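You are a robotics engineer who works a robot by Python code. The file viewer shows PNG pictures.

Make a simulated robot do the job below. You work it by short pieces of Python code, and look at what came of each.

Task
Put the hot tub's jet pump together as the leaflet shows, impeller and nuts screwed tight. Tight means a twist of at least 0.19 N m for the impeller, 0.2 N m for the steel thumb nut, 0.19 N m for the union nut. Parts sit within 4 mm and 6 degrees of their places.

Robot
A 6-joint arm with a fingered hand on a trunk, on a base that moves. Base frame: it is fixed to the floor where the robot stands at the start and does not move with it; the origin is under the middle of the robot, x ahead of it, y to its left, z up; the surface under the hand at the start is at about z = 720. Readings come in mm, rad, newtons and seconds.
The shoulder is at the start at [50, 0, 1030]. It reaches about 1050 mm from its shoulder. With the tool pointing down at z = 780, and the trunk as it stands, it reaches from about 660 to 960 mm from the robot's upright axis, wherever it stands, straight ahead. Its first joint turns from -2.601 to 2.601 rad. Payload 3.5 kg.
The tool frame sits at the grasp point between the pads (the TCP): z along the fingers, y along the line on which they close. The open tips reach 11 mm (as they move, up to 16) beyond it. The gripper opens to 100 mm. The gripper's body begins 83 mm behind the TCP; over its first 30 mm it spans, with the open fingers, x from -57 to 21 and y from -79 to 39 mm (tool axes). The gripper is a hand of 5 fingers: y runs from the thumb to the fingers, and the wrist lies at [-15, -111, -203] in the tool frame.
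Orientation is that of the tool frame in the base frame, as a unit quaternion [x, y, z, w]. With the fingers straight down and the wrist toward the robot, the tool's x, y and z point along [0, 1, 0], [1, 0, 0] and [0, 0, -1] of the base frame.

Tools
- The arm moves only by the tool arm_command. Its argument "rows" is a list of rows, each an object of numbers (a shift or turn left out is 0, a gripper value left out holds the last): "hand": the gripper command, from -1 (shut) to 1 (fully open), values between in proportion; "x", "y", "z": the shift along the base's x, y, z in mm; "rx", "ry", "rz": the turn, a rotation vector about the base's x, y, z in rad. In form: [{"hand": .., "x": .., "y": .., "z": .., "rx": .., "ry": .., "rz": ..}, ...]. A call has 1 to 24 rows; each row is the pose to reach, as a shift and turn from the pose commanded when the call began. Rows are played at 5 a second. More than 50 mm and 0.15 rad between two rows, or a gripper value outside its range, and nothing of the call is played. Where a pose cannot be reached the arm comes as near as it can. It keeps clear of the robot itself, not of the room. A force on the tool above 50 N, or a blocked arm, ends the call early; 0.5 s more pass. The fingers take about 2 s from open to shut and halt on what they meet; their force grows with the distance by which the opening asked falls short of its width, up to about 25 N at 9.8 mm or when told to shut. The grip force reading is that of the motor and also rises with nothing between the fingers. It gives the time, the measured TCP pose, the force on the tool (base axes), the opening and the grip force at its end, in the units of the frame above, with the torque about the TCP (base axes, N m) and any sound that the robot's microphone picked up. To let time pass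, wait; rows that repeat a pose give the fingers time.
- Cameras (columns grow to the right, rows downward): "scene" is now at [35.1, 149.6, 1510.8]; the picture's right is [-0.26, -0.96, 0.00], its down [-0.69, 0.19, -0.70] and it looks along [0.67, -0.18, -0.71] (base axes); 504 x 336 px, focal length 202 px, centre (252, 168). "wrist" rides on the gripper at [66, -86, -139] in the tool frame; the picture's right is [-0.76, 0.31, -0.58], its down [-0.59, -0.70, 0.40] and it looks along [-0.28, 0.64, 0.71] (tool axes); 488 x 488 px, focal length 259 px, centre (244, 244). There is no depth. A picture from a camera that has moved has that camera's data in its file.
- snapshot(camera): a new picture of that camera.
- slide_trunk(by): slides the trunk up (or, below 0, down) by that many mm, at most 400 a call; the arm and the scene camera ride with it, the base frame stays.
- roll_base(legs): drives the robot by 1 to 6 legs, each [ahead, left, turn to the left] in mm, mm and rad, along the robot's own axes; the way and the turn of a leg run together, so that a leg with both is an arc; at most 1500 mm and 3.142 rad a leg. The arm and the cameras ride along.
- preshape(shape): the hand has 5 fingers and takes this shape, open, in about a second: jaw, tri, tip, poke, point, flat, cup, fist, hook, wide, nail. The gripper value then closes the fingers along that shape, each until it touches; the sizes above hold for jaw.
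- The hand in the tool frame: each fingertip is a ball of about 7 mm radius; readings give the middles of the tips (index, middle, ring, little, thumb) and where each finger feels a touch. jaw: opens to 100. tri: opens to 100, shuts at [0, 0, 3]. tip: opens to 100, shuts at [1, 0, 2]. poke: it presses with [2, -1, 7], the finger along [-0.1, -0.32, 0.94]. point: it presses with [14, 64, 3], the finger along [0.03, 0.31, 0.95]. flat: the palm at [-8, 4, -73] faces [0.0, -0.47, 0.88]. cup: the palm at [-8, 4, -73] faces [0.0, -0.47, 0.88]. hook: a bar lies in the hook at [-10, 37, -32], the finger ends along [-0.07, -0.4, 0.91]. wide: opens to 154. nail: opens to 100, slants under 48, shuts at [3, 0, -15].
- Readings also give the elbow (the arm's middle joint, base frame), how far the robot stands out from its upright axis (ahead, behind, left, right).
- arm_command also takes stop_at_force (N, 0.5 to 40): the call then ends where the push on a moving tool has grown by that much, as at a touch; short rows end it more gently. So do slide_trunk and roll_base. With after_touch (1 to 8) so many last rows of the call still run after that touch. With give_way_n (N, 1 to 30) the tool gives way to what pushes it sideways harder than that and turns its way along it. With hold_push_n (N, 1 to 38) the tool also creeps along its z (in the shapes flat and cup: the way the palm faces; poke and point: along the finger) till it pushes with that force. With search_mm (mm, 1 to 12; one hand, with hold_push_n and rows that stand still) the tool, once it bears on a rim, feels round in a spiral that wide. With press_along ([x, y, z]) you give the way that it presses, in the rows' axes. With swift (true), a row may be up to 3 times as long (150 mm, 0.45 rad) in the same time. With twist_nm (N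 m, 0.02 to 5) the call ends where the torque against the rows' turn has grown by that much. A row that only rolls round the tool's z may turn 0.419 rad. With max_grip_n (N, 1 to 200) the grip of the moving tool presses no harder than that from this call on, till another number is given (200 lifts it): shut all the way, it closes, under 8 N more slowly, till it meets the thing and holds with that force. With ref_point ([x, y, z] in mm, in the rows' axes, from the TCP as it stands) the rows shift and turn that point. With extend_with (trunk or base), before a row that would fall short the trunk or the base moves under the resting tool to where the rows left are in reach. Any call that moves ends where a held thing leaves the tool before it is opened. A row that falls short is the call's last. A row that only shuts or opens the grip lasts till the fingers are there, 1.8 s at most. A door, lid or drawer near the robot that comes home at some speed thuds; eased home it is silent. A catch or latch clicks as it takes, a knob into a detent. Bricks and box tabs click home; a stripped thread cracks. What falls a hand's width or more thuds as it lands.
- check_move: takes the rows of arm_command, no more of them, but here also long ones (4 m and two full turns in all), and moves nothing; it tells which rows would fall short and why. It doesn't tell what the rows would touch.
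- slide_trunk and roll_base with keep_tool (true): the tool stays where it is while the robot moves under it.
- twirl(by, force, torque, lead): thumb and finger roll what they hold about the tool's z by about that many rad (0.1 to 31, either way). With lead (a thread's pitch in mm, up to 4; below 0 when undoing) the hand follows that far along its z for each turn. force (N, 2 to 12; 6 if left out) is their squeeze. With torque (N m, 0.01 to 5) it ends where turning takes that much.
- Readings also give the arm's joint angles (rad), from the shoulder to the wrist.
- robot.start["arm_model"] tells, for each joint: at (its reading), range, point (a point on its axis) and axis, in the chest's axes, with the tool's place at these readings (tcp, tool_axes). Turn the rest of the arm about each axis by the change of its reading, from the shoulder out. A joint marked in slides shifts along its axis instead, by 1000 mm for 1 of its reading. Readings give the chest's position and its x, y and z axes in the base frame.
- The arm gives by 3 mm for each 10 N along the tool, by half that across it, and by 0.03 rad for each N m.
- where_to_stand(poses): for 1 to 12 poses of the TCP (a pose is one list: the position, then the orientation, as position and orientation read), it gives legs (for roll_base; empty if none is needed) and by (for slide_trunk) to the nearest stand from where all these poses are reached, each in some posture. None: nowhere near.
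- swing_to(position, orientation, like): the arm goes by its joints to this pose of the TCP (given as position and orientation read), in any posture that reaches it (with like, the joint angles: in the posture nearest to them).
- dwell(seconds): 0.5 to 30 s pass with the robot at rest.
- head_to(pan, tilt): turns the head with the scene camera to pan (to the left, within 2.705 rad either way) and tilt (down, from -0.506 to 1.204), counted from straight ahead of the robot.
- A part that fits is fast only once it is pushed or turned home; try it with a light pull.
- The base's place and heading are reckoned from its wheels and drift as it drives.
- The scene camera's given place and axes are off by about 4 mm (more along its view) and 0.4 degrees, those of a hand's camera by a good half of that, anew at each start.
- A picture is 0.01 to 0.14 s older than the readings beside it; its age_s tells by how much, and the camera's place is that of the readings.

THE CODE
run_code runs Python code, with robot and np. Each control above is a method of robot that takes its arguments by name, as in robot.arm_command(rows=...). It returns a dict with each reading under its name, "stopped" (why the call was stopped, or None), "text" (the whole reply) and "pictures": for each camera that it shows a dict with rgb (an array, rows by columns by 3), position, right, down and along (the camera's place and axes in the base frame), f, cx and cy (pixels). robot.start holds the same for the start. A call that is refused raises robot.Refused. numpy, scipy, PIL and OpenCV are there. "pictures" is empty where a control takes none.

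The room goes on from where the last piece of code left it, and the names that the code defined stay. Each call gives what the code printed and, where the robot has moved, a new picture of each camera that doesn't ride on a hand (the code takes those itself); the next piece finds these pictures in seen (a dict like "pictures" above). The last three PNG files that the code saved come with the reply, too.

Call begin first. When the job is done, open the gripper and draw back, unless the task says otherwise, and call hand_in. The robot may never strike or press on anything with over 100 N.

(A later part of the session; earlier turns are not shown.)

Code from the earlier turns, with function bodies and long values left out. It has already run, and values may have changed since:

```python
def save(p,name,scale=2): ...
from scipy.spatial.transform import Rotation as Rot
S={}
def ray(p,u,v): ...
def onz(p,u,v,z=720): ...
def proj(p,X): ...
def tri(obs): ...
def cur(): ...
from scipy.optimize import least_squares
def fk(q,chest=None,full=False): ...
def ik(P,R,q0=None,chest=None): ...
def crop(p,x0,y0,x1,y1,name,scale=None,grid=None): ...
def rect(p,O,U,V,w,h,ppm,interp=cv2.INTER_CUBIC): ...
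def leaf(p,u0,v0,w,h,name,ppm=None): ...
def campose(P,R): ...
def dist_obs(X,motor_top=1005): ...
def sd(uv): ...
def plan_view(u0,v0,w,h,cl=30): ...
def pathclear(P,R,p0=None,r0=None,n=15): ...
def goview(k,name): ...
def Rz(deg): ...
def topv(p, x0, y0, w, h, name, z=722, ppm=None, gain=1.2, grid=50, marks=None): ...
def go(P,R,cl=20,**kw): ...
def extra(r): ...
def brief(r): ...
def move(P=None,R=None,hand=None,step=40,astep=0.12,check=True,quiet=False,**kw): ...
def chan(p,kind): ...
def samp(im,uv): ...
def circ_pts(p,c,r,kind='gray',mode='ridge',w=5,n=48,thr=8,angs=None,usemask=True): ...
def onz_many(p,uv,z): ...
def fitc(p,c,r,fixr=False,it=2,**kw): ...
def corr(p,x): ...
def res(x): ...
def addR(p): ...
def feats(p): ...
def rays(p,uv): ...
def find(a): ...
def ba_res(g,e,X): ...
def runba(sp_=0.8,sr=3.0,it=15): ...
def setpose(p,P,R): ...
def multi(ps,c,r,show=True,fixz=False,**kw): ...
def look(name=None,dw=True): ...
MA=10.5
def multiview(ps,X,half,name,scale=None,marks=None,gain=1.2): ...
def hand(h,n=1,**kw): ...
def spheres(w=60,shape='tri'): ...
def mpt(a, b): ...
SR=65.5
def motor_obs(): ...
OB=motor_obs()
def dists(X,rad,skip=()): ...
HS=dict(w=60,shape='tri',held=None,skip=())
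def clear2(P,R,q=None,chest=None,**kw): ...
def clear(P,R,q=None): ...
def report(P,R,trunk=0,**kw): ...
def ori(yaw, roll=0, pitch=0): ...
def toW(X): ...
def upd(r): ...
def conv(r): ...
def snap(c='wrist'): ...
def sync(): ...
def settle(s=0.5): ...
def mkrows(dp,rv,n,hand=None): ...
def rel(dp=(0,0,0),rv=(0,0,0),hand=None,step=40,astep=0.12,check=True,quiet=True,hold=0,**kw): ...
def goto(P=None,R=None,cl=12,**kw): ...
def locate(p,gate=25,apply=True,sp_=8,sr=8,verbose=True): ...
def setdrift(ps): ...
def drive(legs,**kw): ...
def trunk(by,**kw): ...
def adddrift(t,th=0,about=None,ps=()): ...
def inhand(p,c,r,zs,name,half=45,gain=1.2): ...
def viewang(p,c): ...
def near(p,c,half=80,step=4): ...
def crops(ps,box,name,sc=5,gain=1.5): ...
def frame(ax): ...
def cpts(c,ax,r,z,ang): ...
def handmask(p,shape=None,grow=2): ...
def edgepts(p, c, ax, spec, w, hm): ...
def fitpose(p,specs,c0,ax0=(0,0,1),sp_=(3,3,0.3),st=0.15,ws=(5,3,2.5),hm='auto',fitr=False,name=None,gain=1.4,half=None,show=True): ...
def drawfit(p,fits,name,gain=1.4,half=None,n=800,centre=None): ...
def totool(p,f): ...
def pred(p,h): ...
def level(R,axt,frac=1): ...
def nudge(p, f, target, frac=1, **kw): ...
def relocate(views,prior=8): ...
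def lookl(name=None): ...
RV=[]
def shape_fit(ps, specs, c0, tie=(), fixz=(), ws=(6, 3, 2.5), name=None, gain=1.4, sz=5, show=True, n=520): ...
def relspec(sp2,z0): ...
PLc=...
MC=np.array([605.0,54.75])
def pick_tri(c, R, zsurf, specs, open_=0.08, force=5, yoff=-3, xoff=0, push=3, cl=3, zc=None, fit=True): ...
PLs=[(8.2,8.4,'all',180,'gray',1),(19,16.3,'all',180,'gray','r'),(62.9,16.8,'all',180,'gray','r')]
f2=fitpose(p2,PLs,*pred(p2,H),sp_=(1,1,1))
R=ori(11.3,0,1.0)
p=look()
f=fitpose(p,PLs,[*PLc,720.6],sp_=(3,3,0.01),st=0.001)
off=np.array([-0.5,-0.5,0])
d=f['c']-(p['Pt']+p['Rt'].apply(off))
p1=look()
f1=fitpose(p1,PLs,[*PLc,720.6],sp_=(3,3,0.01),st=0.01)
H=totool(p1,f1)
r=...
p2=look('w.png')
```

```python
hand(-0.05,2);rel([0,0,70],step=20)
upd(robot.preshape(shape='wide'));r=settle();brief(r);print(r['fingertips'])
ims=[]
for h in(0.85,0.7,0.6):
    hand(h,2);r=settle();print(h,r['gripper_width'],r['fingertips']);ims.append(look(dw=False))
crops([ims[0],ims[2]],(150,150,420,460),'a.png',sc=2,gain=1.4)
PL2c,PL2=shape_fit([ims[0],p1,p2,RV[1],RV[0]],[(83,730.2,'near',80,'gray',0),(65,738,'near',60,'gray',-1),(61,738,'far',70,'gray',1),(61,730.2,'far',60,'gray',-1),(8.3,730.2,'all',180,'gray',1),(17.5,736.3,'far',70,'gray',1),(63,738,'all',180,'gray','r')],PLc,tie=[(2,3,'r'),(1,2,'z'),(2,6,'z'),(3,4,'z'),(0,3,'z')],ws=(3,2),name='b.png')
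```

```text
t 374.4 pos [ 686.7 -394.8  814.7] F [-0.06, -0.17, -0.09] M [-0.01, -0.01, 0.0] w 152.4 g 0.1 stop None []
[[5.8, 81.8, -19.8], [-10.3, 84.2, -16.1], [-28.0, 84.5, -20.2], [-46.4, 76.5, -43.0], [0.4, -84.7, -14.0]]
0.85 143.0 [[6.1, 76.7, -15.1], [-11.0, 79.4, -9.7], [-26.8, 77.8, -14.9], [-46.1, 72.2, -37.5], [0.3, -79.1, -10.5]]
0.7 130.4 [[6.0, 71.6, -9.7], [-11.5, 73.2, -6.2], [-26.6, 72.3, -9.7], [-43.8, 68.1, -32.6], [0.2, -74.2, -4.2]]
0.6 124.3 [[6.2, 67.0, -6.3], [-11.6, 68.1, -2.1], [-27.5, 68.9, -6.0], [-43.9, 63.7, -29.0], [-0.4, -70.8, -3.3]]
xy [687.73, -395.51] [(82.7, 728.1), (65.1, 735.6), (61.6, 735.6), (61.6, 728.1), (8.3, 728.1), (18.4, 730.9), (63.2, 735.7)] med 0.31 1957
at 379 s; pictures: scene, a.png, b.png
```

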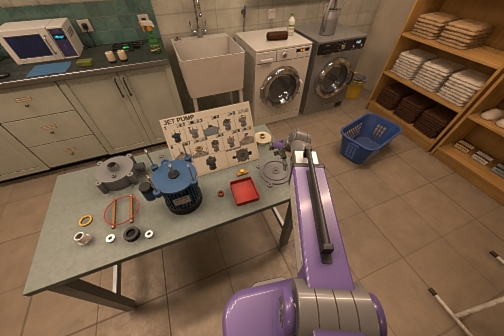

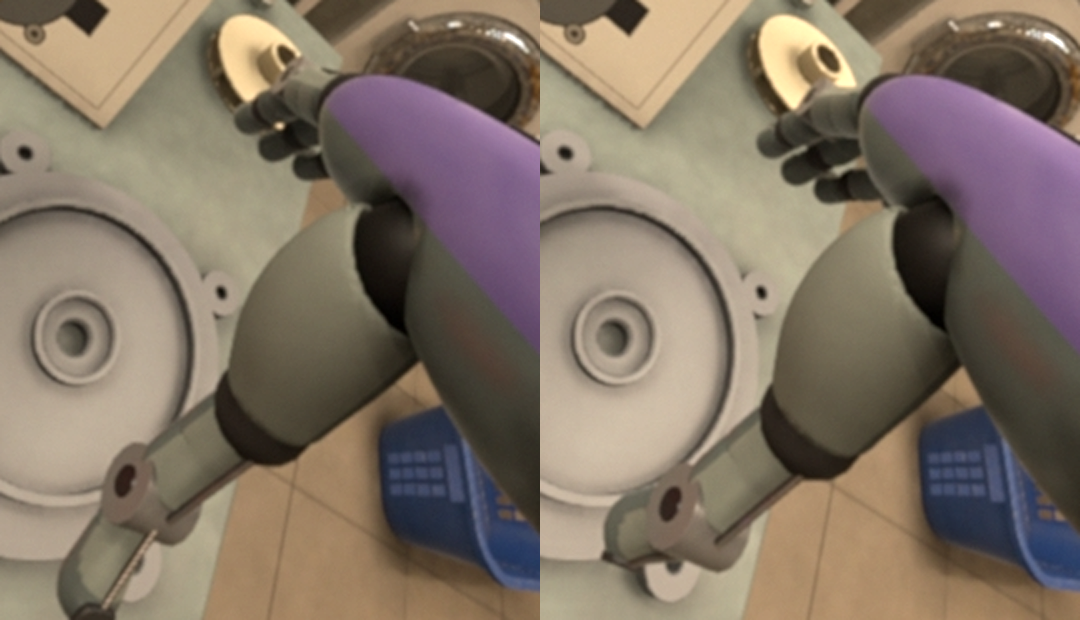

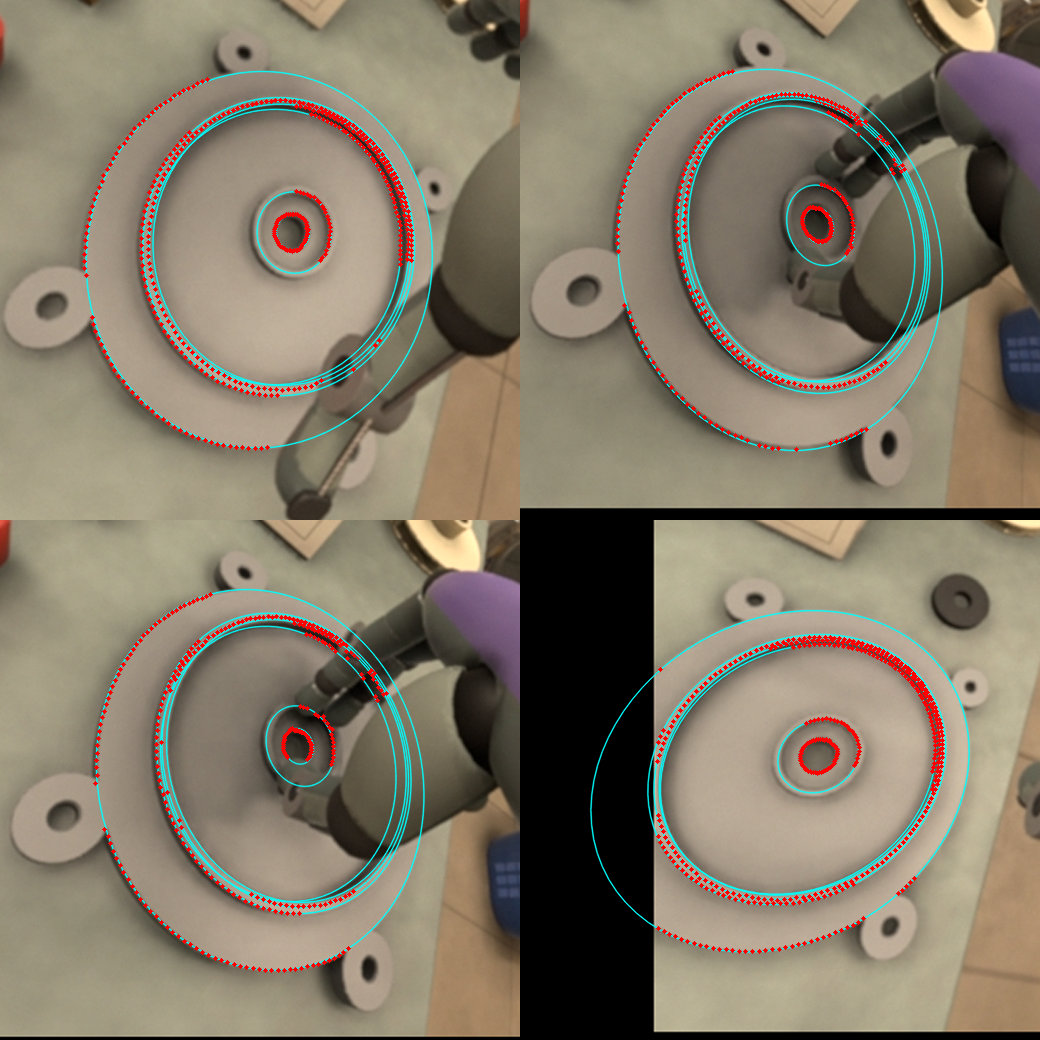

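```python
hand(0.78,2);r=settle();print(r['gripper_width'],r['fingertips'])
R=ori(11.3,0,1.0);goto([PLc[0],PLc[1]+2,750],R,cl=None)
p=look();f=fitpose(p,PLs,[*PLc,720.6],sp_=(3,3,0.01),st=0.001)
off=np.array([-2,-0.5,0]);d=f['c']-(p['Pt']+p['Rt'].apply(off));print(d)
rel([d[0],d[1],-10])
r=rel([0,0,-14],step=0.8,stop_at_force=3,quiet=False)
r=upd(robot.arm_command(rows=[dict(hand=0.78)]*3,hold_push_n=3));brief(r)
for h in(0.72,0.66,0.6,0.4):
    r=upd(robot.arm_command(rows=[dict(hand=h)]*3));brief(r)
settle();sync();print(S['r']['fingertips'])
p1=look('w.png')
```

```text
137.8 [[5.9, 73.9, -12.8], [-11.2, 75.9, -8.8], [-27.0, 76.7, -11.9], [-44.8, 70.5, -34.5], [0.1, -77.2, -9.4]]
c [685.95, -393.68, 720.6] tilt deg [-0.0, 0.0] r  171 / 213 med 0.31
[ -1.5   1.4 -24.7]
t 386.6 pos [ 684.5 -392.8  728.3] F [0.0, -0.3, 0.7] M [0.01, -0.13, -0.02] w 136.9 g 0.1 stop stopped in row 14: the force on the tool changed by as much as was asked; the commanded pose now lies on the row's line, as far along as the tool got ['touch: [-, [-10.8, 76.3, -2.3], -, -, -]', "stopped in row 14: the force on the tool changed by as much as was asked; the commanded pose now lies on the row's line, as far along as the tool got"]
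t 387.5 pos [ 685.  -392.8  727. ] F [-0.17, -0.53, 1.88] M [0.0, -0.19, -0.1] w 137.8 g 0.1 stop None ['touch: [-, [-11.6, 76.9, -3.3], -, -, [-1.1, -65.0, -7.4]]']
t 388.9 pos [ 685.  -393.4  729.1] F [-1.27, -0.69, 5.23] M [-0.06, 0.06, -0.02] w 134.5 g 5.2 stop None ['touch: [[5.6, 67.2, -9.9], [-11.0, 75.2, -1.4], [-27.6, 72.3, -2.5], -, [0.5, -73.3, -0.1]]']
t 389.7 pos [ 685.1 -392.9  729.2] F [-0.61, -0.18, 7.9] M [-0.07, 0.06, -0.02] w 132.9 g 5.0 stop None ['touch: [[4.3, 66.0, -10.0], [-10.4, 76.6, -2.7], [-26.0, 68.0, -4.7], -, [0.5, -73.8, 2.0]]']
t 390.5 pos [ 685.1 -392.9  729.2] F [0.63, 0.1, 7.66] M [-0.06, 0.04, -0.02] w 132.9 g 5.4 stop None ['touch: [[5.6, 65.8, -10.1], [-9.9, 77.0, -1.9], [-25.5, 68.0, -3.4], -, [0.3, -75.0, 1.8]]']
t 391.3 pos [ 685.1 -392.9  729.2] F [0.34, 0.01, 7.58] M [-0.07, 0.06, -0.02] w 132.9 g 5.0 stop None ['touch: [[4.5, 66.0, -9.6], [-10.6, 77.0, -1.4], [-25.1, 68.0, -3.5], -, [0.1, -74.0, 2.1]]']
[[6.2, 72.0, -10.8], [-10.8, 74.0, -8.2], [-26.9, 70.2, -9.1], [-43.9, 62.6, -28.5], [-0.3, -74.6, -4.4]]
at 392 s; pictures: scene, w.png
```

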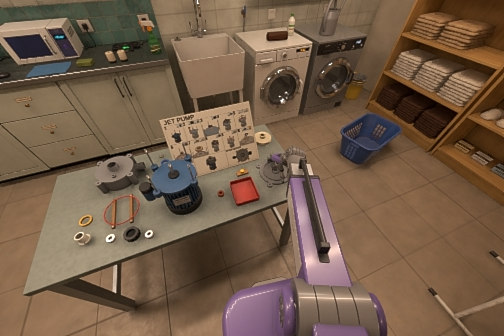

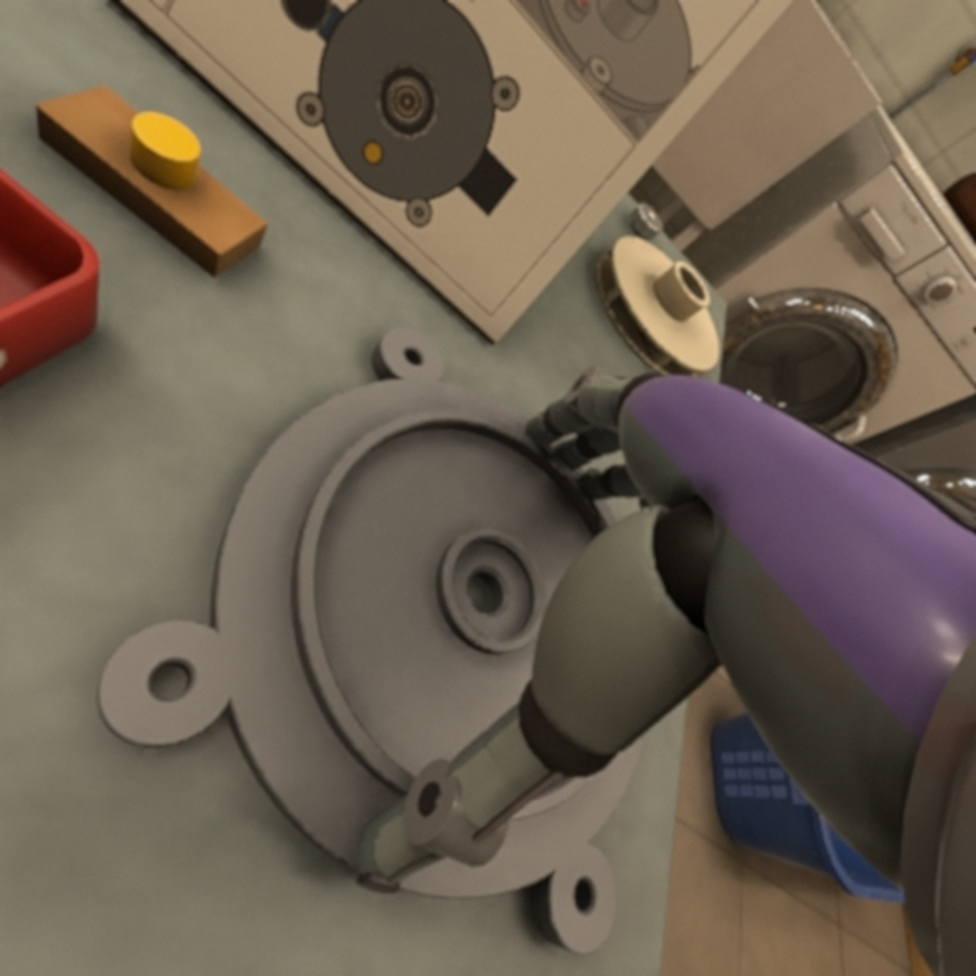

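```python
for i in range(9):
    r=rel([0,0,1.0],hold=2);brief(r)
    if r['stopped'] or r['gripper_width']<120: break
p2=look('w.png')
```

```text
t 393.0 pos [ 685.1 -392.9  729.2] F [0.34, 0.06, 7.56] M [-0.1, 0.05, -0.01] w 132.9 g 4.7 stop None ['touch: [[5.3, 67.1, -9.9], [-9.0, 77.1, -1.7], [-26.3, 68.1, -4.7], -, [0.2, -74.2, 1.7]]']
t 393.7 pos [ 685.1 -392.7  729.6] F [0.78, 0.08, 5.42] M [-0.08, 0.07, -0.02] w 132.5 g 4.6 stop None ['touch: [[5.4, 65.8, -9.1], [-9.7, 75.0, -2.7], [-25.5, 65.7, -5.2], -, [0.0, -73.5, 1.8]]']
t 394.5 pos [ 684.  -392.9  730.3] F [0.3, 0.53, 3.8] M [-0.04, 0.13, 0.0] w 132.2 g 4.9 stop None ['touch: [[5.7, 65.2, -8.6], [-10.9, 73.4, -0.6], -, -, [-0.5, -71.6, 2.7]]']
t 395.2 pos [ 684.2 -392.6  730.7] F [-0.48, 0.1, 3.15] M [-0.04, 0.13, 0.04] w 132.1 g 5.4 stop None ['touch: [[5.2, 65.7, -9.2], [-10.8, 73.0, -0.7], -, -, [0.1, -71.1, 1.8]]']
t 396.1 pos [ 682.4 -392.9  732.8] F [1.05, 0.62, 1.83] M [-0.01, 0.18, 0.01] w 132.0 g 5.2 stop None ['touch: [[5.4, 67.7, -8.6], [-10.7, 68.2, -4.4], -, -, [0.5, -68.9, 2.2]]']
t 397.2 pos [ 682.8 -392.7  733.2] F [-0.12, 0.03, 0.42] M [0.02, 0.06, 0.02] w 131.1 g 5.2 stop None ['touch: [[5.0, 65.8, -6.5], [-10.4, 67.1, -6.5], -, -, [-0.5, -65.1, -2.0]]']
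t 398.3 pos [ 685.1 -392.4  733. ] F [-0.42, 0.04, -0.74] M [-0.01, -0.01, -0.01] w 129.3 g 9.3 stop None ['touch: [[5.7, 66.5, -6.2], [-10.3, 67.0, -5.7], -, -, [-1.0, -62.5, -3.6]]']
t 399.6 pos [ 684.9 -393.5  735.9] F [-0.89, -0.3, 0.34] M [0.04, -0.12, 0.02] w 127.5 g 16.6 stop None ['touch: [[5.7, 68.5, -4.1], [-10.4, 67.7, -3.8], [-24.7, 65.5, -5.1], -, [-1.1, -62.0, -2.5]]']
t 400.8 pos [ 683.5 -391.8  738.1] F [-2.93, 0.02, 6.79] M [-0.1, 0.04, 0.01] w 120.7 g 23.4 stop None ['touch: [-, [-9.0, 78.7, -0.6], -, -, [-2.6, -54.7, 5.0]]']
at 401 s; pictures: scene, w.png
```

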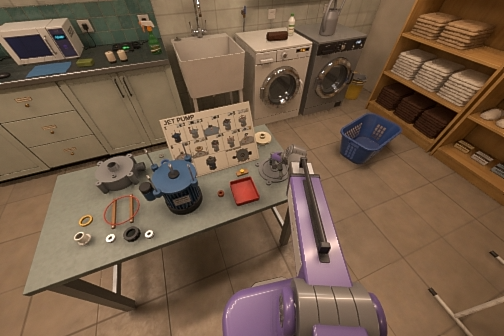

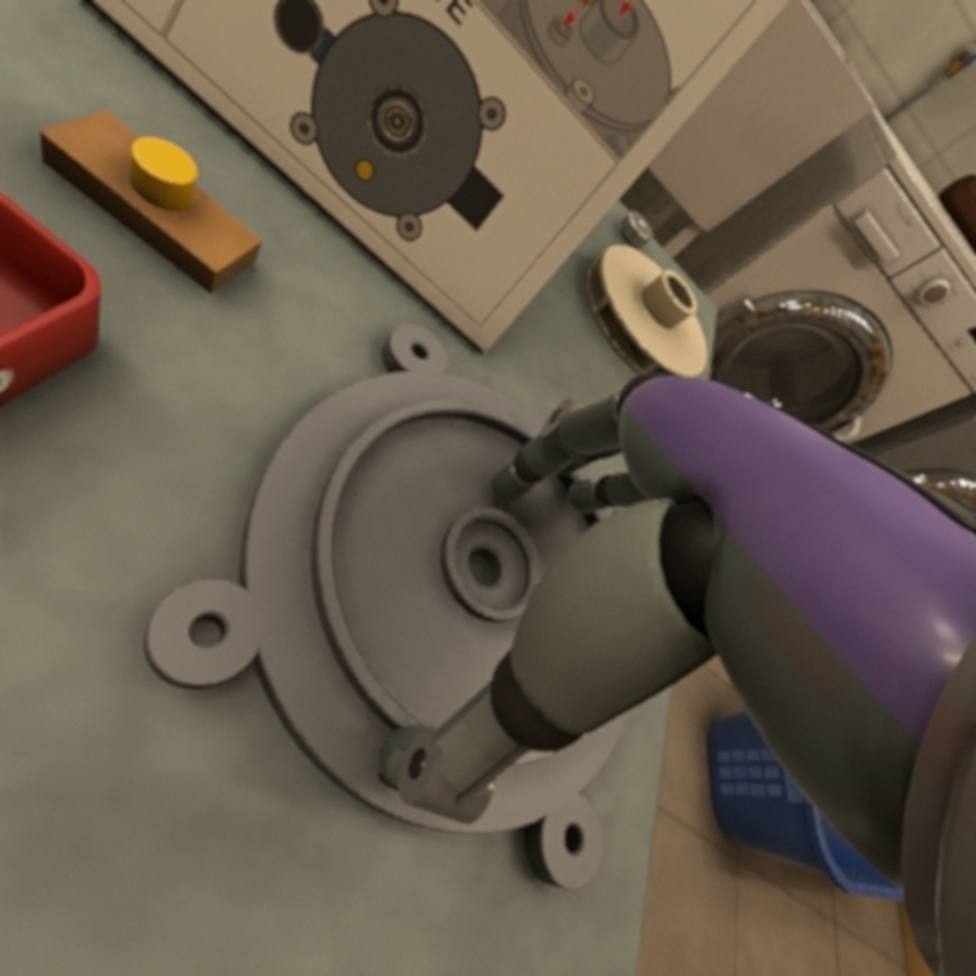

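```python
hand(0.8,2);rel([0,0,70],step=20)
upd(robot.preshape(shape='tip'));hand(0.64,2);r=settle();print(r['gripper_width'],r['fingertips'])
trunk(70)
goto([700,-420,870],ori(11.3),cl=None);pa=lookl()
goto([660,-400,800],ori(11.3),cl=None);pb=lookl('w.png')
topv(pa,697,-395,220,220,'a.png',z=729.7,gain=1.4,grid=20);
```

```text
81.8 [[0.3, 46.8, 1.9], [-9.1, -11.1, -32.0], [-24.3, -16.6, -40.2], [-33.5, -16.4, -49.0], [0.9, -48.8, 2.7]]
t 409.8 pos [ 684.5 -393.9  874.2] F [-0.4, 0.0, 0.3] M [-0.02, -0.01, 0.02] w 81.8 g 0.0 stop None []
at 414 s; pictures: scene, w.png, a.png
```

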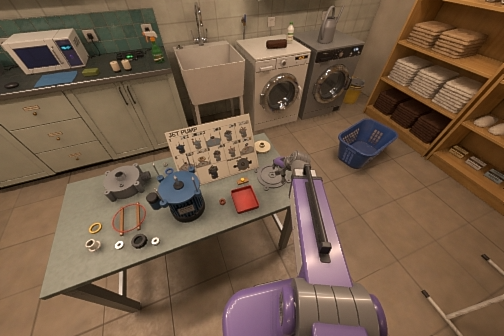

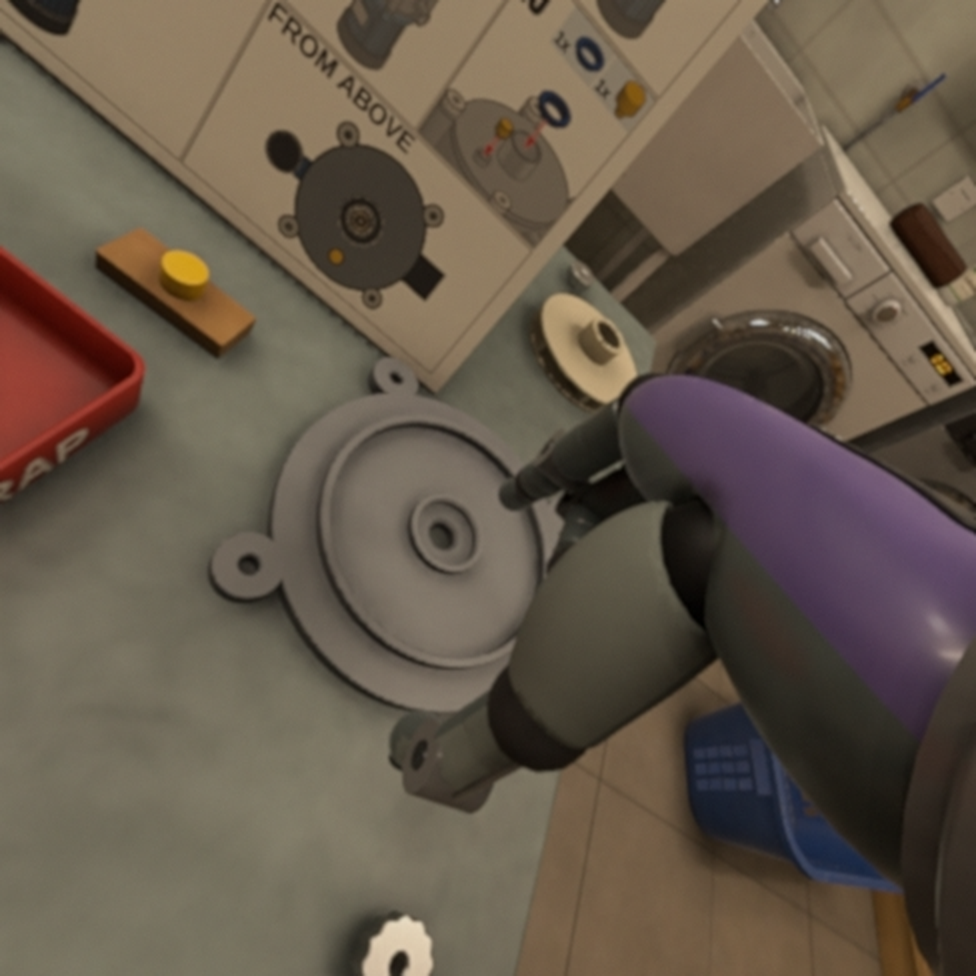

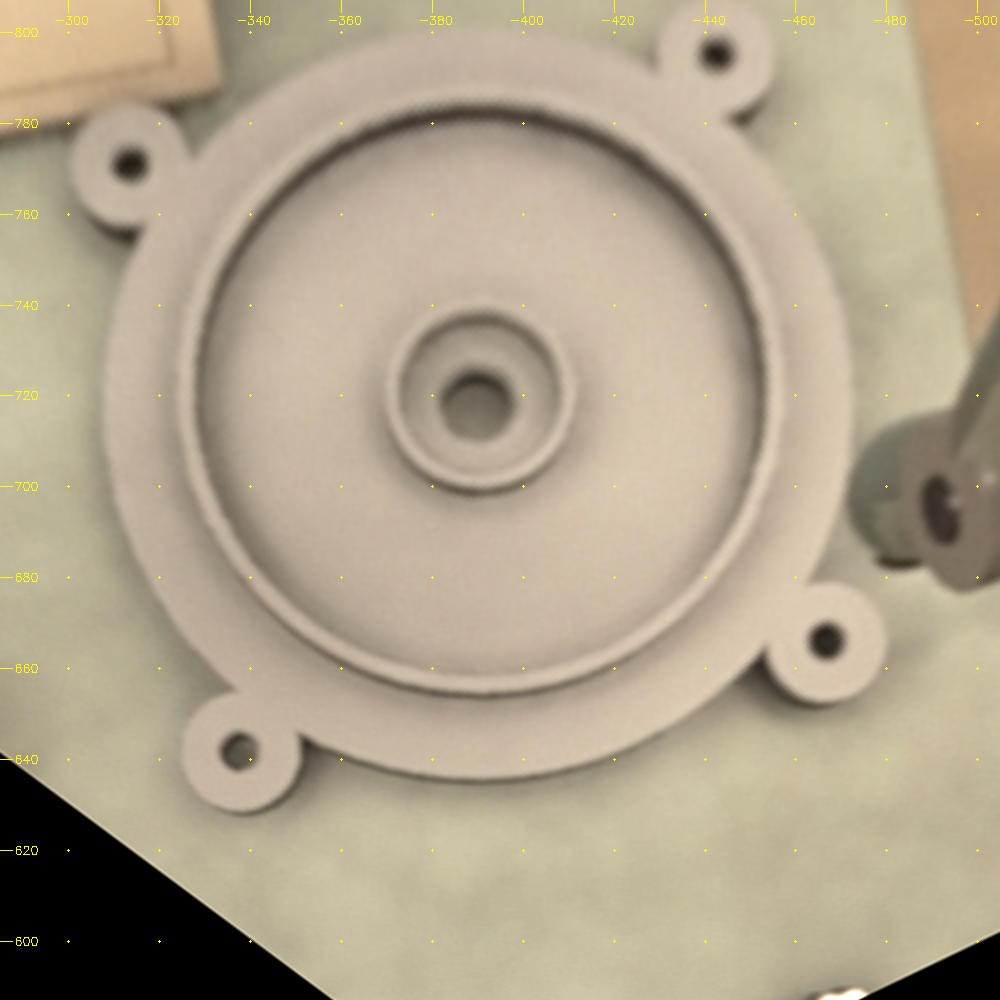

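```python
def fit6(p,circ,c0,Rp,sp_=(3,3,0.3),sr=(0.1,0.1,0.05),ws=(5,3,2.5),hm='auto',name=None,gain=1.4,show=True):
    hm=handmask(p) if isinstance(hm,str) else hm
    c0=np.array(c0,float);x=np.zeros(6)
    def st_(x): return c0+x[:3],Rot.from_rotvec(x[3:])*Rp
    for w in ws:
        c,R=st_(x);ax=R.apply([0,0,1]);E=[edgepts(p,c+R.apply([s[0],s[1],0]),ax,s[2:],w,hm) for s in circ];n=sum(len(e[0]) for e in E)
        def f(x):
            c,R=st_(x);ax=R.apply([0,0,1])
            return np.concatenate([((proj(p,cpts(c+R.apply([s[0],s[1],0]),ax,s[2],s[3],e[0]))-e[1])*e[2]).sum(1)/0.4 for s,e in zip(circ,E)]+[x[:3]/np.array(sp_)*2,x[3:]/np.array(sr)*2])
        def loss(z):
            o=np.stack([np.log1p(z),1/(1+z),-1/(1+z)**2]);o[:,n:]=np.stack([z[n:],np.ones(len(z)-n),np.zeros(len(z)-n)]);return o
        s=least_squares(f,x,loss=loss,x_scale=[1,1,1,.01,.01,.01]);x=s.x
    c,R=st_(x);ax=R.apply([0,0,1]);res=np.abs(s.fun[:n])*0.4;xx=R.apply([1,0,0]);yaw=np.degrees(np.arctan2(xx[1],xx[0]))
    if show: print('c',c.round(2).tolist(),'tilt',np.degrees(ax[:2]).round(2).tolist(),'yaw',round(yaw,2),int((res<0.8).sum()),'/',n,round(float(np.median(res)),2))
    if name: drawfit(p,[dict(c=c+R.apply([s[0],s[1],0]),ax=ax,r=[s[2]],specs=[s[2:]],E=[e]) for s,e in zip(circ,E)],name,gain,n=950)
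    return dict(c=c,R=R,ax=ax,yaw=yaw)
EARP=[(SR,SR),(SR,-SR),(-SR,-SR),(-SR,SR)]
PL6=[(a,b,3.9,9.3,'all',180,'gray',1) for a,b in EARP]+[(0,0,8.25,9.3,'all',180,'gray',1),(0,0,63.1,16.8,'all',180,'gray','r'),(0,0,19.1,15.8,'all',180,'gray','r')]
for q_ in(pa,pb): f=fit6(q_,PL6,[718,-390.3,720.5],Rz(11),sp_=(3,3,1),sr=(.002,.002,.05))
PLc=f['c'][:2];OB['plate']=(*PLc,83,720,737)
R=ori(f['yaw'],0,1.7);TIP=np.array([0.2,47,1.9])
P=np.array([*PLc,748])-R.apply(TIP);goto(P,R,cl=None)
p=look();f=fit6(p,PL6[3:]+PL6[:1],[*PLc,720.5],Rz(11),sp_=(3,3,.5),sr=(.002,.002,.05),name='a.png')
print(S['r']['fingertips']);tipw=p['Pt']+p['Rt'].apply(TIP);print(tipw,f['c'])
multiview([p],tipw,25,'b.png',marks=[[*tipw,7]],scale=600,gain=1.6)
```

```text
c [718.01, -390.11, 720.51] tilt [-0.01, 0.03] yaw 10.65 499 / 519 0.24
c [717.65, -389.99, 720.73] tilt [-0.1, 0.03] yaw 10.54 355 / 409 0.27
c [717.01, -390.17, 720.1] tilt [-0.1, 0.01] yaw 10.28 292 / 335 0.35
[[0.3, 46.8, 1.9], [-9.1, -11.1, -32.0], [-24.3, -16.6, -40.2], [-33.5, -16.4, -49.0], [0.9, -48.8, 2.7]]
[ 716.  -389.8  748.5] [ 717.  -390.2  720.1]
at 416 s; pictures: scene, a.png, b.png
```

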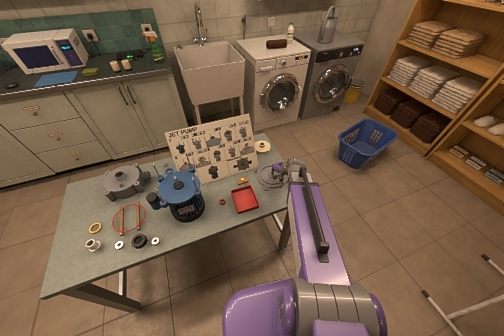

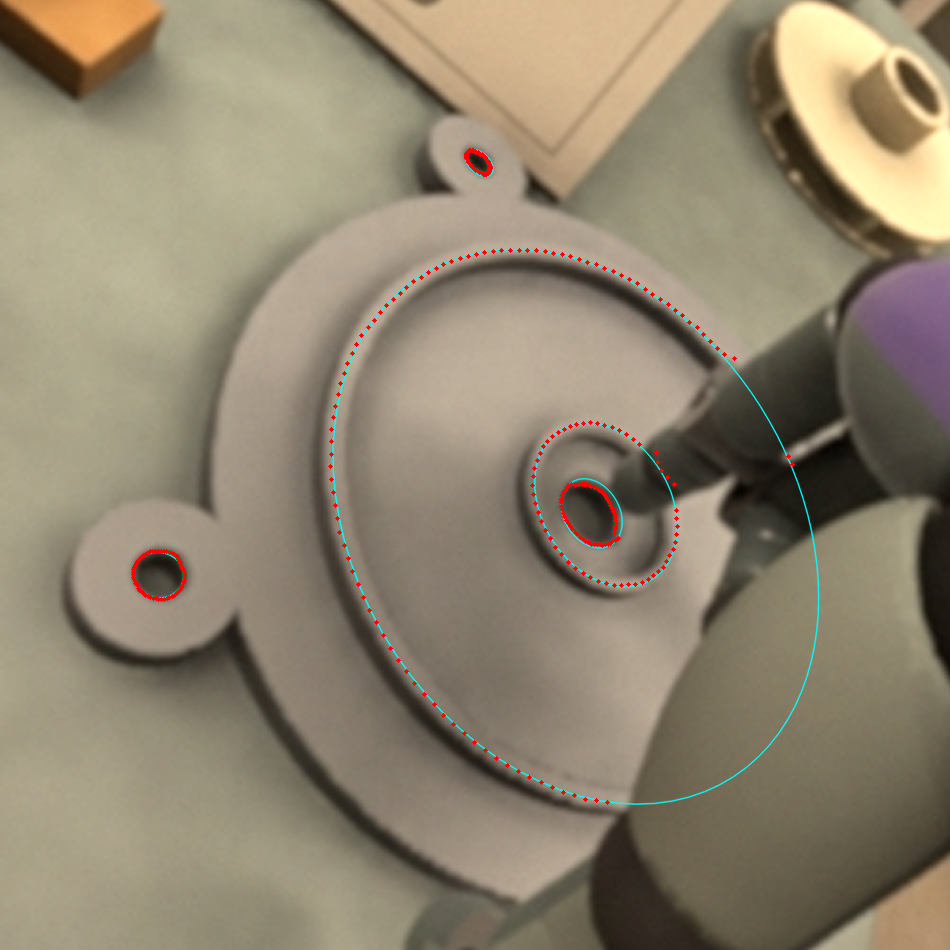

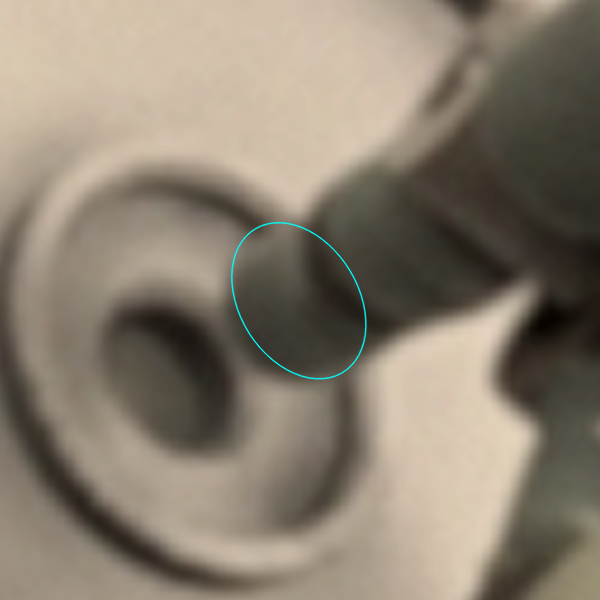

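```python
d=f['c']-tipw;rel([d[0]+0.3,d[1],-8])
r=rel([0,0,-15],step=0.8,stop_at_force=3,quiet=False)
r=upd(robot.arm_command(rows=[dict(hand=0.64)]*4,hold_push_n=4));settle();sync();brief(S['r'])
p=look();print(p['Pt']+p['Rt'].apply(p['tips']))
crops([p],(170,200,330,420),'a.png',sc=5,gain=1.6)
```

```text
t 419.6 pos [ 672.3 -398.7  736.4] F [-0.7, 0.1, 1.1] M [0.01, -0.01, 0.03] w 81.6 g 0.1 stop stopped in row 12: the force on the tool changed by as much as was asked; the commanded pose now lies on the row's line, as far along as the tool got ['touch: [[-3.4, 53.0, 6.3], -, -, -, -]', "stopped in row 12: the force on the tool changed by as much as was asked; the commanded pose now lies on the row's line, as far along as the tool got"]
t 421.0 pos [ 673.  -398.1  736.9] F [-1.74, 1.14, 3.29] M [0.04, -0.17, 0.08] w 81.9 g 0.1 stop None ['touch: [[-4.7, 53.2, 5.4], -, -, -, -]']
[[ 719.6 -389.4  732.4]
 [ 663.8 -408.5  767.6]
 [ 661.4 -424.4  776. ]
 [ 663.6 -433.4  784.8]
 [ 624.  -405.8  734. ]]
at 422 s; pictures: scene, a.png
```

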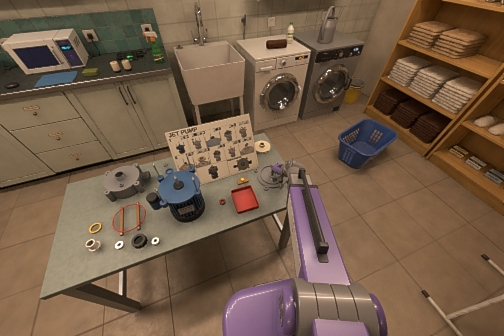

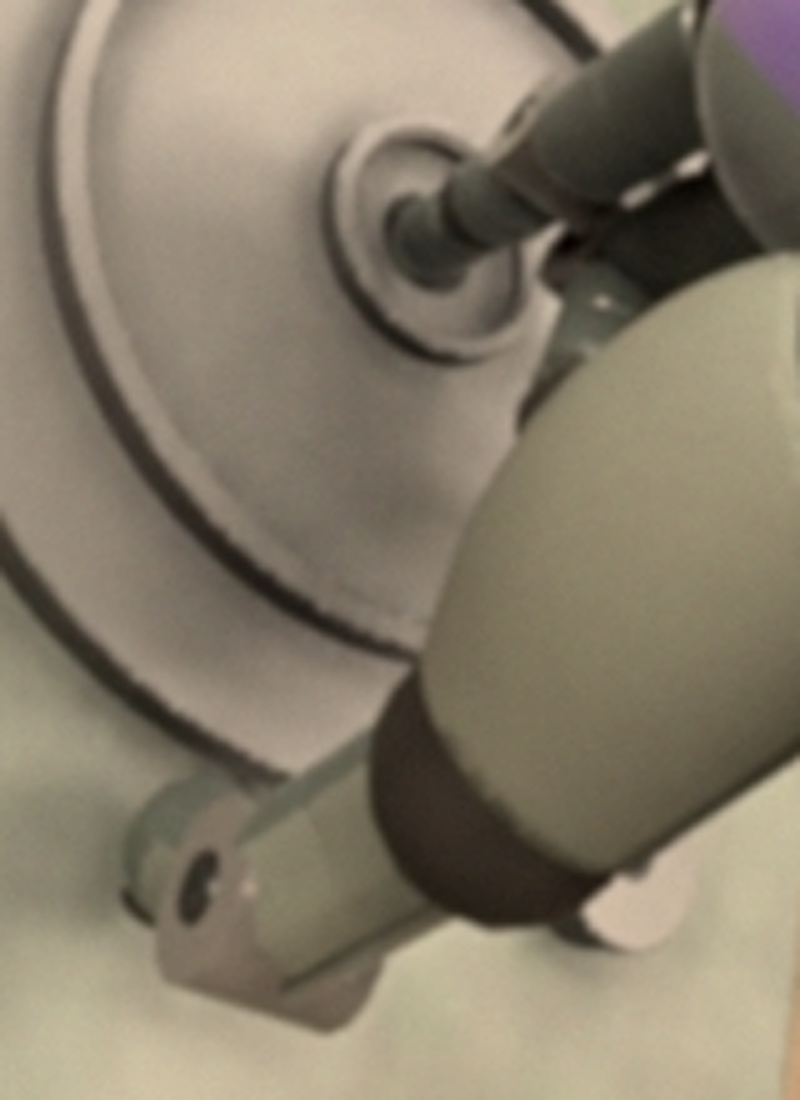

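```python
rel([-1.8,0.5,1.0])
r=upd(robot.arm_command(rows=[dict(hand=0.64)]*6,hold_push_n=5));settle();sync();brief(S['r'])
p=look();print(p['Pt']+p['Rt'].apply(p['tips']))
f=fit6(p,PL6[3:4]+PL6[5:]+PL6[:1],[*PLc,720.5],Rz(11),sp_=(3,3,.5),sr=(.002,.002,.05))
crops([p],(170,200,330,420),'a.png',sc=5,gain=1.6)
```

```text
t 424.5 pos [ 670.4 -397.8  729.4] F [-1.12, -0.63, 6.94] M [0.01, 0.24, -0.03] w 77.1 g 0.6 stop None ['touch: [[0.7, 49.0, 3.3], -, -, -, [2.9, -46.2, 10.7]]']
[[ 716.4 -389.4  724.6]
 [ 660.9 -408.9  764.6]
 [ 659.4 -422.8  772.1]
 [ 661.8 -432.6  780.9]
 [ 627.4 -405.1  728.1]]
c [715.38, -389.89, 719.75] tilt [-0.1, 0.01] yaw 10.57 232 / 262 0.35
at 425 s; pictures: scene, a.png
```

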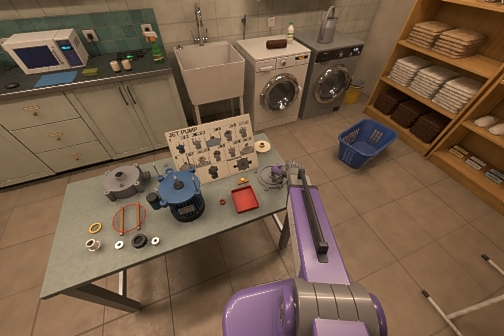

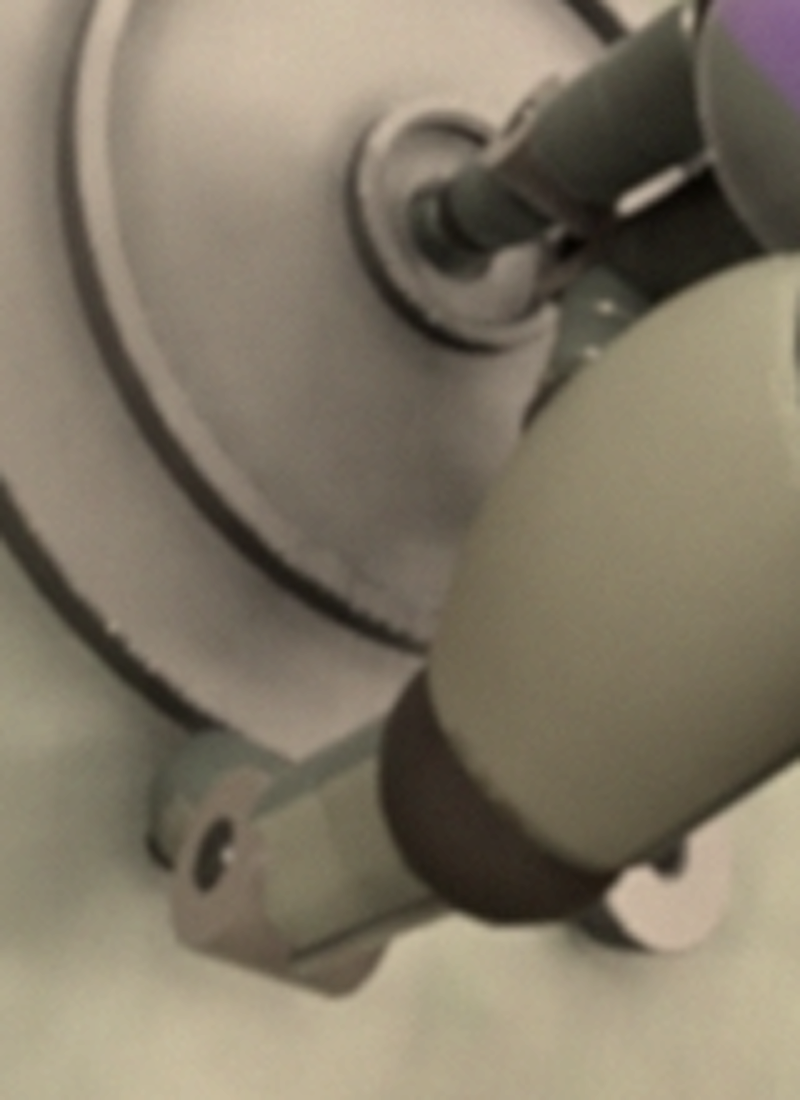

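```python
rel([0,0,1.0])
r=hand(-1,3,max_grip_n=15);brief(r)
p1=look()
for i in range(8):
    r=rel([0,0,1.2],hold=2);brief(r)
    if r['stopped'] or r['gripper_width']<60: break
p2=look('w.png')
PLH=PL6[3:4]+PL6[5:]+PL6[:1]+PL6[2:3]
f1=fit6(p1,PLH,[*PLc,720.5],Rz(11),sp_=(3,3,.3),sr=(.005,.005,.05))
f2=fit6(p2,PLH,f1['c']+[0,0,7],Rz(11),sp_=(2,2,3),sr=(.1,.1,.05))
```

```text
t 426.8 pos [ 670.5 -397.7  729.6] F [-0.69, -0.49, 5.15] M [-0.01, 0.21, 0.05] w 77.0 g 15.2 stop None ['touch: [[1.2, 40.5, 1.0], -, -, -, [-0.6, -37.5, 4.8]]']
t 427.9 pos [ 670.6 -397.7  729.7] F [-0.95, -0.55, 2.45] M [0.01, 0.14, -0.04] w 76.6 g 14.7 stop None ['touch: [[1.9, 40.6, 1.6], -, -, -, [0.4, -36.4, 4.2]]']
t 428.6 pos [ 670.9 -397.5  729.8] F [-0.36, -0.43, -0.4] M [0.02, 0.05, -0.01] w 76.6 g 15.1 stop None ['touch: [[-0.2, 40.1, 0.9], -, -, -, [-0.9, -36.2, 4.3]]']
t 429.3 pos [ 671.1 -397.6  731.7] F [0.05, -0.31, -2.84] M [-0.04, 0.05, -0.05] w 76.6 g 15.4 stop None ['touch: [[-0.6, 40.0, 1.2], -, -, -, [-0.9, -35.3, 3.3]]']
t 430.0 pos [ 671.  -398.7  732.6] F [-0.04, 0.12, -3.09] M [-0.02, 0.12, 0.02] w 76.6 g 15.2 stop None ['touch: [[1.0, 39.9, 1.4], -, -, -, [-0.3, -34.6, 2.4]]']
t 430.7 pos [ 669.7 -399.2  734. ] F [0.02, -0.44, -3.29] M [-0.04, 0.16, -0.01] w 76.6 g 15.4 stop None ['touch: [[0.6, 39.3, 1.5], -, -, -, [-0.6, -35.2, 2.5]]']
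t 431.4 pos [ 672.  -399.2  734.6] F [0.1, 0.32, -2.74] M [-0.05, 0.14, 0.0] w 76.6 g 15.4 stop None ['touch: [[0.9, 40.4, 2.4], -, -, -, [-1.5, -35.8, 3.7]]']
t 432.1 pos [ 670.3 -398.3  736.2] F [0.24, -0.15, -3.32] M [-0.02, 0.14, 0.03] w 76.6 g 14.9 stop None ['touch: [[0.8, 40.7, 2.2], -, -, -, [-1.2, -35.2, 3.1]]']
t 432.8 pos [ 670.3 -397.7  737.7] F [0.26, 0.02, -2.89] M [-0.05, 0.13, 0.01] w 76.6 g 15.3 stop None ['touch: [[0.5, 40.0, 1.7], -, -, -, [-1.6, -34.7, 3.1]]']
c [715.43, -389.84, 719.96] tilt [-0.17, 0.13] yaw 10.53 227 / 264 0.34
c [717.77, -389.27, 724.16] tilt [-0.02, -0.41] yaw 11.14 241 / 268 0.24
at 433 s; pictures: scene, w.png
```

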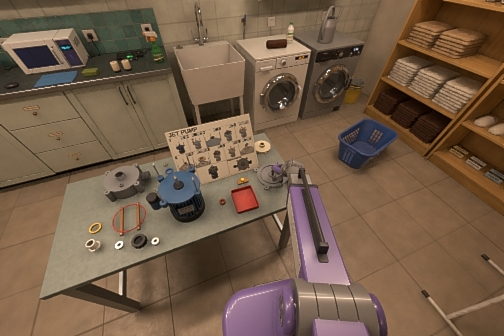

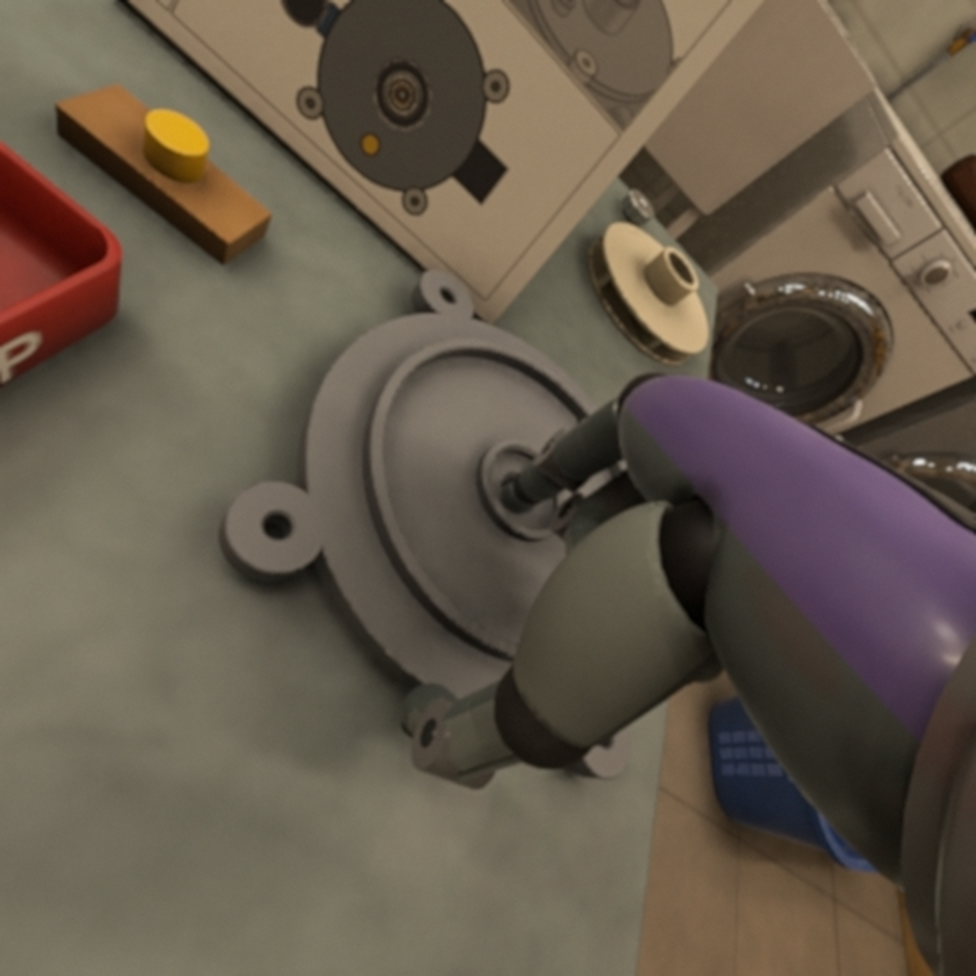

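```python
def tool6(p,f): return p['Rt'].inv().apply(f['c']-p['Pt']),p['Rt'].inv()*f['R']
def pred6(p,h): return p['Pt']+p['Rt'].apply(h[0]),p['Rt']*h[1]
H=tool6(p2,f2);print(H[0].round(2).tolist())
rel([-25,-3,12],step=8);settle(5);p3=look();brief(S['r'])
f3=fit6(p3,PLH,*pred6(p3,H),sp_=(1,1,1),sr=(.1,.1,.05),name='a.png');H=tool6(p3,f3);print(H[0].round(2).tolist())
```

```text
[-0.27, 48.24, 11.21]
t 440.1 pos [ 645.3 -401.3  748.5] F [-0.08, 0.27, -3.08] M [-0.02, 0.16, 0.03] w 76.6 g 15.1 stop None ['touch: [[1.3, 40.3, 1.6], -, -, -, [-2.3, -35.0, 3.1]]']
c [692.56, -392.33, 736.43] tilt [-0.09, -0.2] yaw 11.71 244 / 269 0.25
[-0.2, 48.07, 11.14]
at 440 s; pictures: scene, a.png
```

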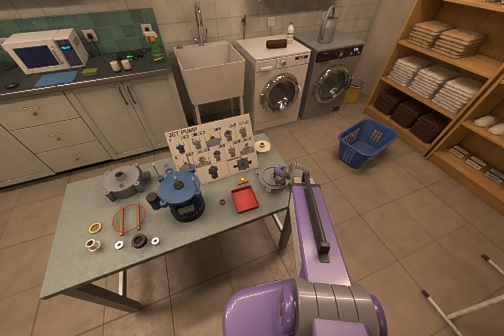

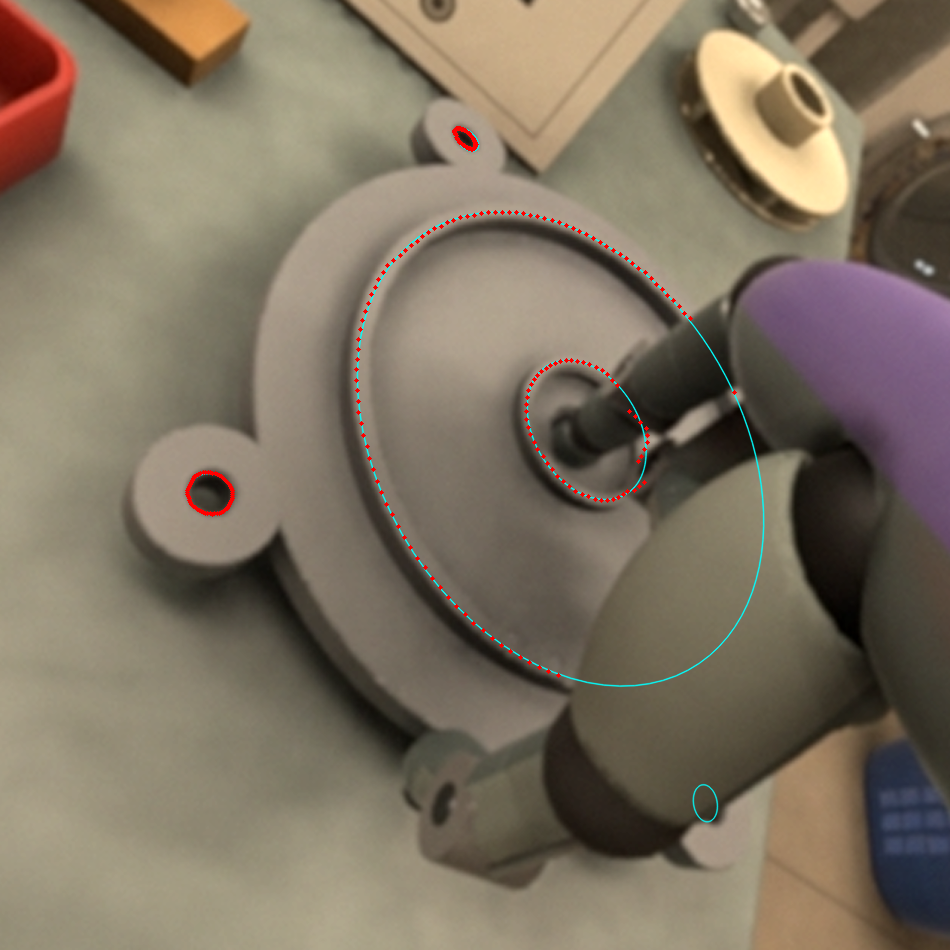

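```python
a_=np.linspace(0,6.28,13)[:-1]
HS.update(shape='tip',w=77,held=np.array([[*(H[0]+H[1].apply([95*np.cos(a),95*np.sin(a),6])),11] for a in a_]),skip=('table','plate'));OB.pop('plate')
Rt=Rz(MA)*H[1].inv()
P=np.array([*MC,1020])-Rt.apply(H[0]);report(P,Rt);report(P-[0,0,55],Rt,held=None)
goto([655,-380,860],Rt,cl=5,step=25);goto([640,-260,1050],Rt,step=30);goto(P+[0,0,20],Rt,step=30);goto(P,Rt,cl=None,step=15)
p=lookl('w.png');print(p['Pt']-p['P']);brief(S['r'])
f=fit6(p,PLH,*pred6(p,H),sp_=(1,1,.5),sr=(.1,.1,.05));H=tool6(p,f);print(H[0].round(2).tolist())
```

```text
[ 557.9   47.3 1032.7] q [-0.68, 1.84, 0.0, 0.03, -0.3, -1.31, 0.52] err 0.0 [('stud1', 19), ('stud0', 19), ('stud3', 19), ('stud2', 19)]
[557.9  47.3 977.7] q [-0.68, 1.74, 0.0, 0.02, -0.31, -1.21, 0.56] err 0.0 [('shaft', 0), ('stud2', 25), ('stud3', 58), ('flange', 64)]
Traceback (most recent call last):
  File "code77", line 6, in <module>
    goto([655,-380,860],Rt,cl=5,step=25);goto([640,-260,1050],Rt,step=30);goto(P+[0,0,20],Rt,step=30);goto(P,Rt,cl=None,step=15)
                                         ~~~~^^^^^^^^^^^^^^^^^^^^^^^^^^^^
  File "code31", line 45, in goto
    r=rel(P-S['cp'],(R*S['cR'].inv()).as_rotvec(),**kw)
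  File "code31", line 35, in rel
    if not c.startswith('every row'): raise RuntimeError(c)
                                      ^^^^^^^^^^^^^^^^^^^^^
RuntimeError: would fall short: row 3, 4, 5 (row 3: joint 3 at its end (1 is at the shoulder); short by 10.0 mm and 0.0 rad; another posture of the arm reaches the last pose; with extend_with the robot looks for a place from which the rows are in reach)
fingertips at the last pose, as now bent (base frame): [[686.0, -256.0, 1044.0], [631.0, -275.0, 1097.0], [629.0, -290.0, 1103.0], [633.0, -299.0, 1110.0], [603.0, -271.0, 1046.0]]
at 442 s; pictures: scene
```

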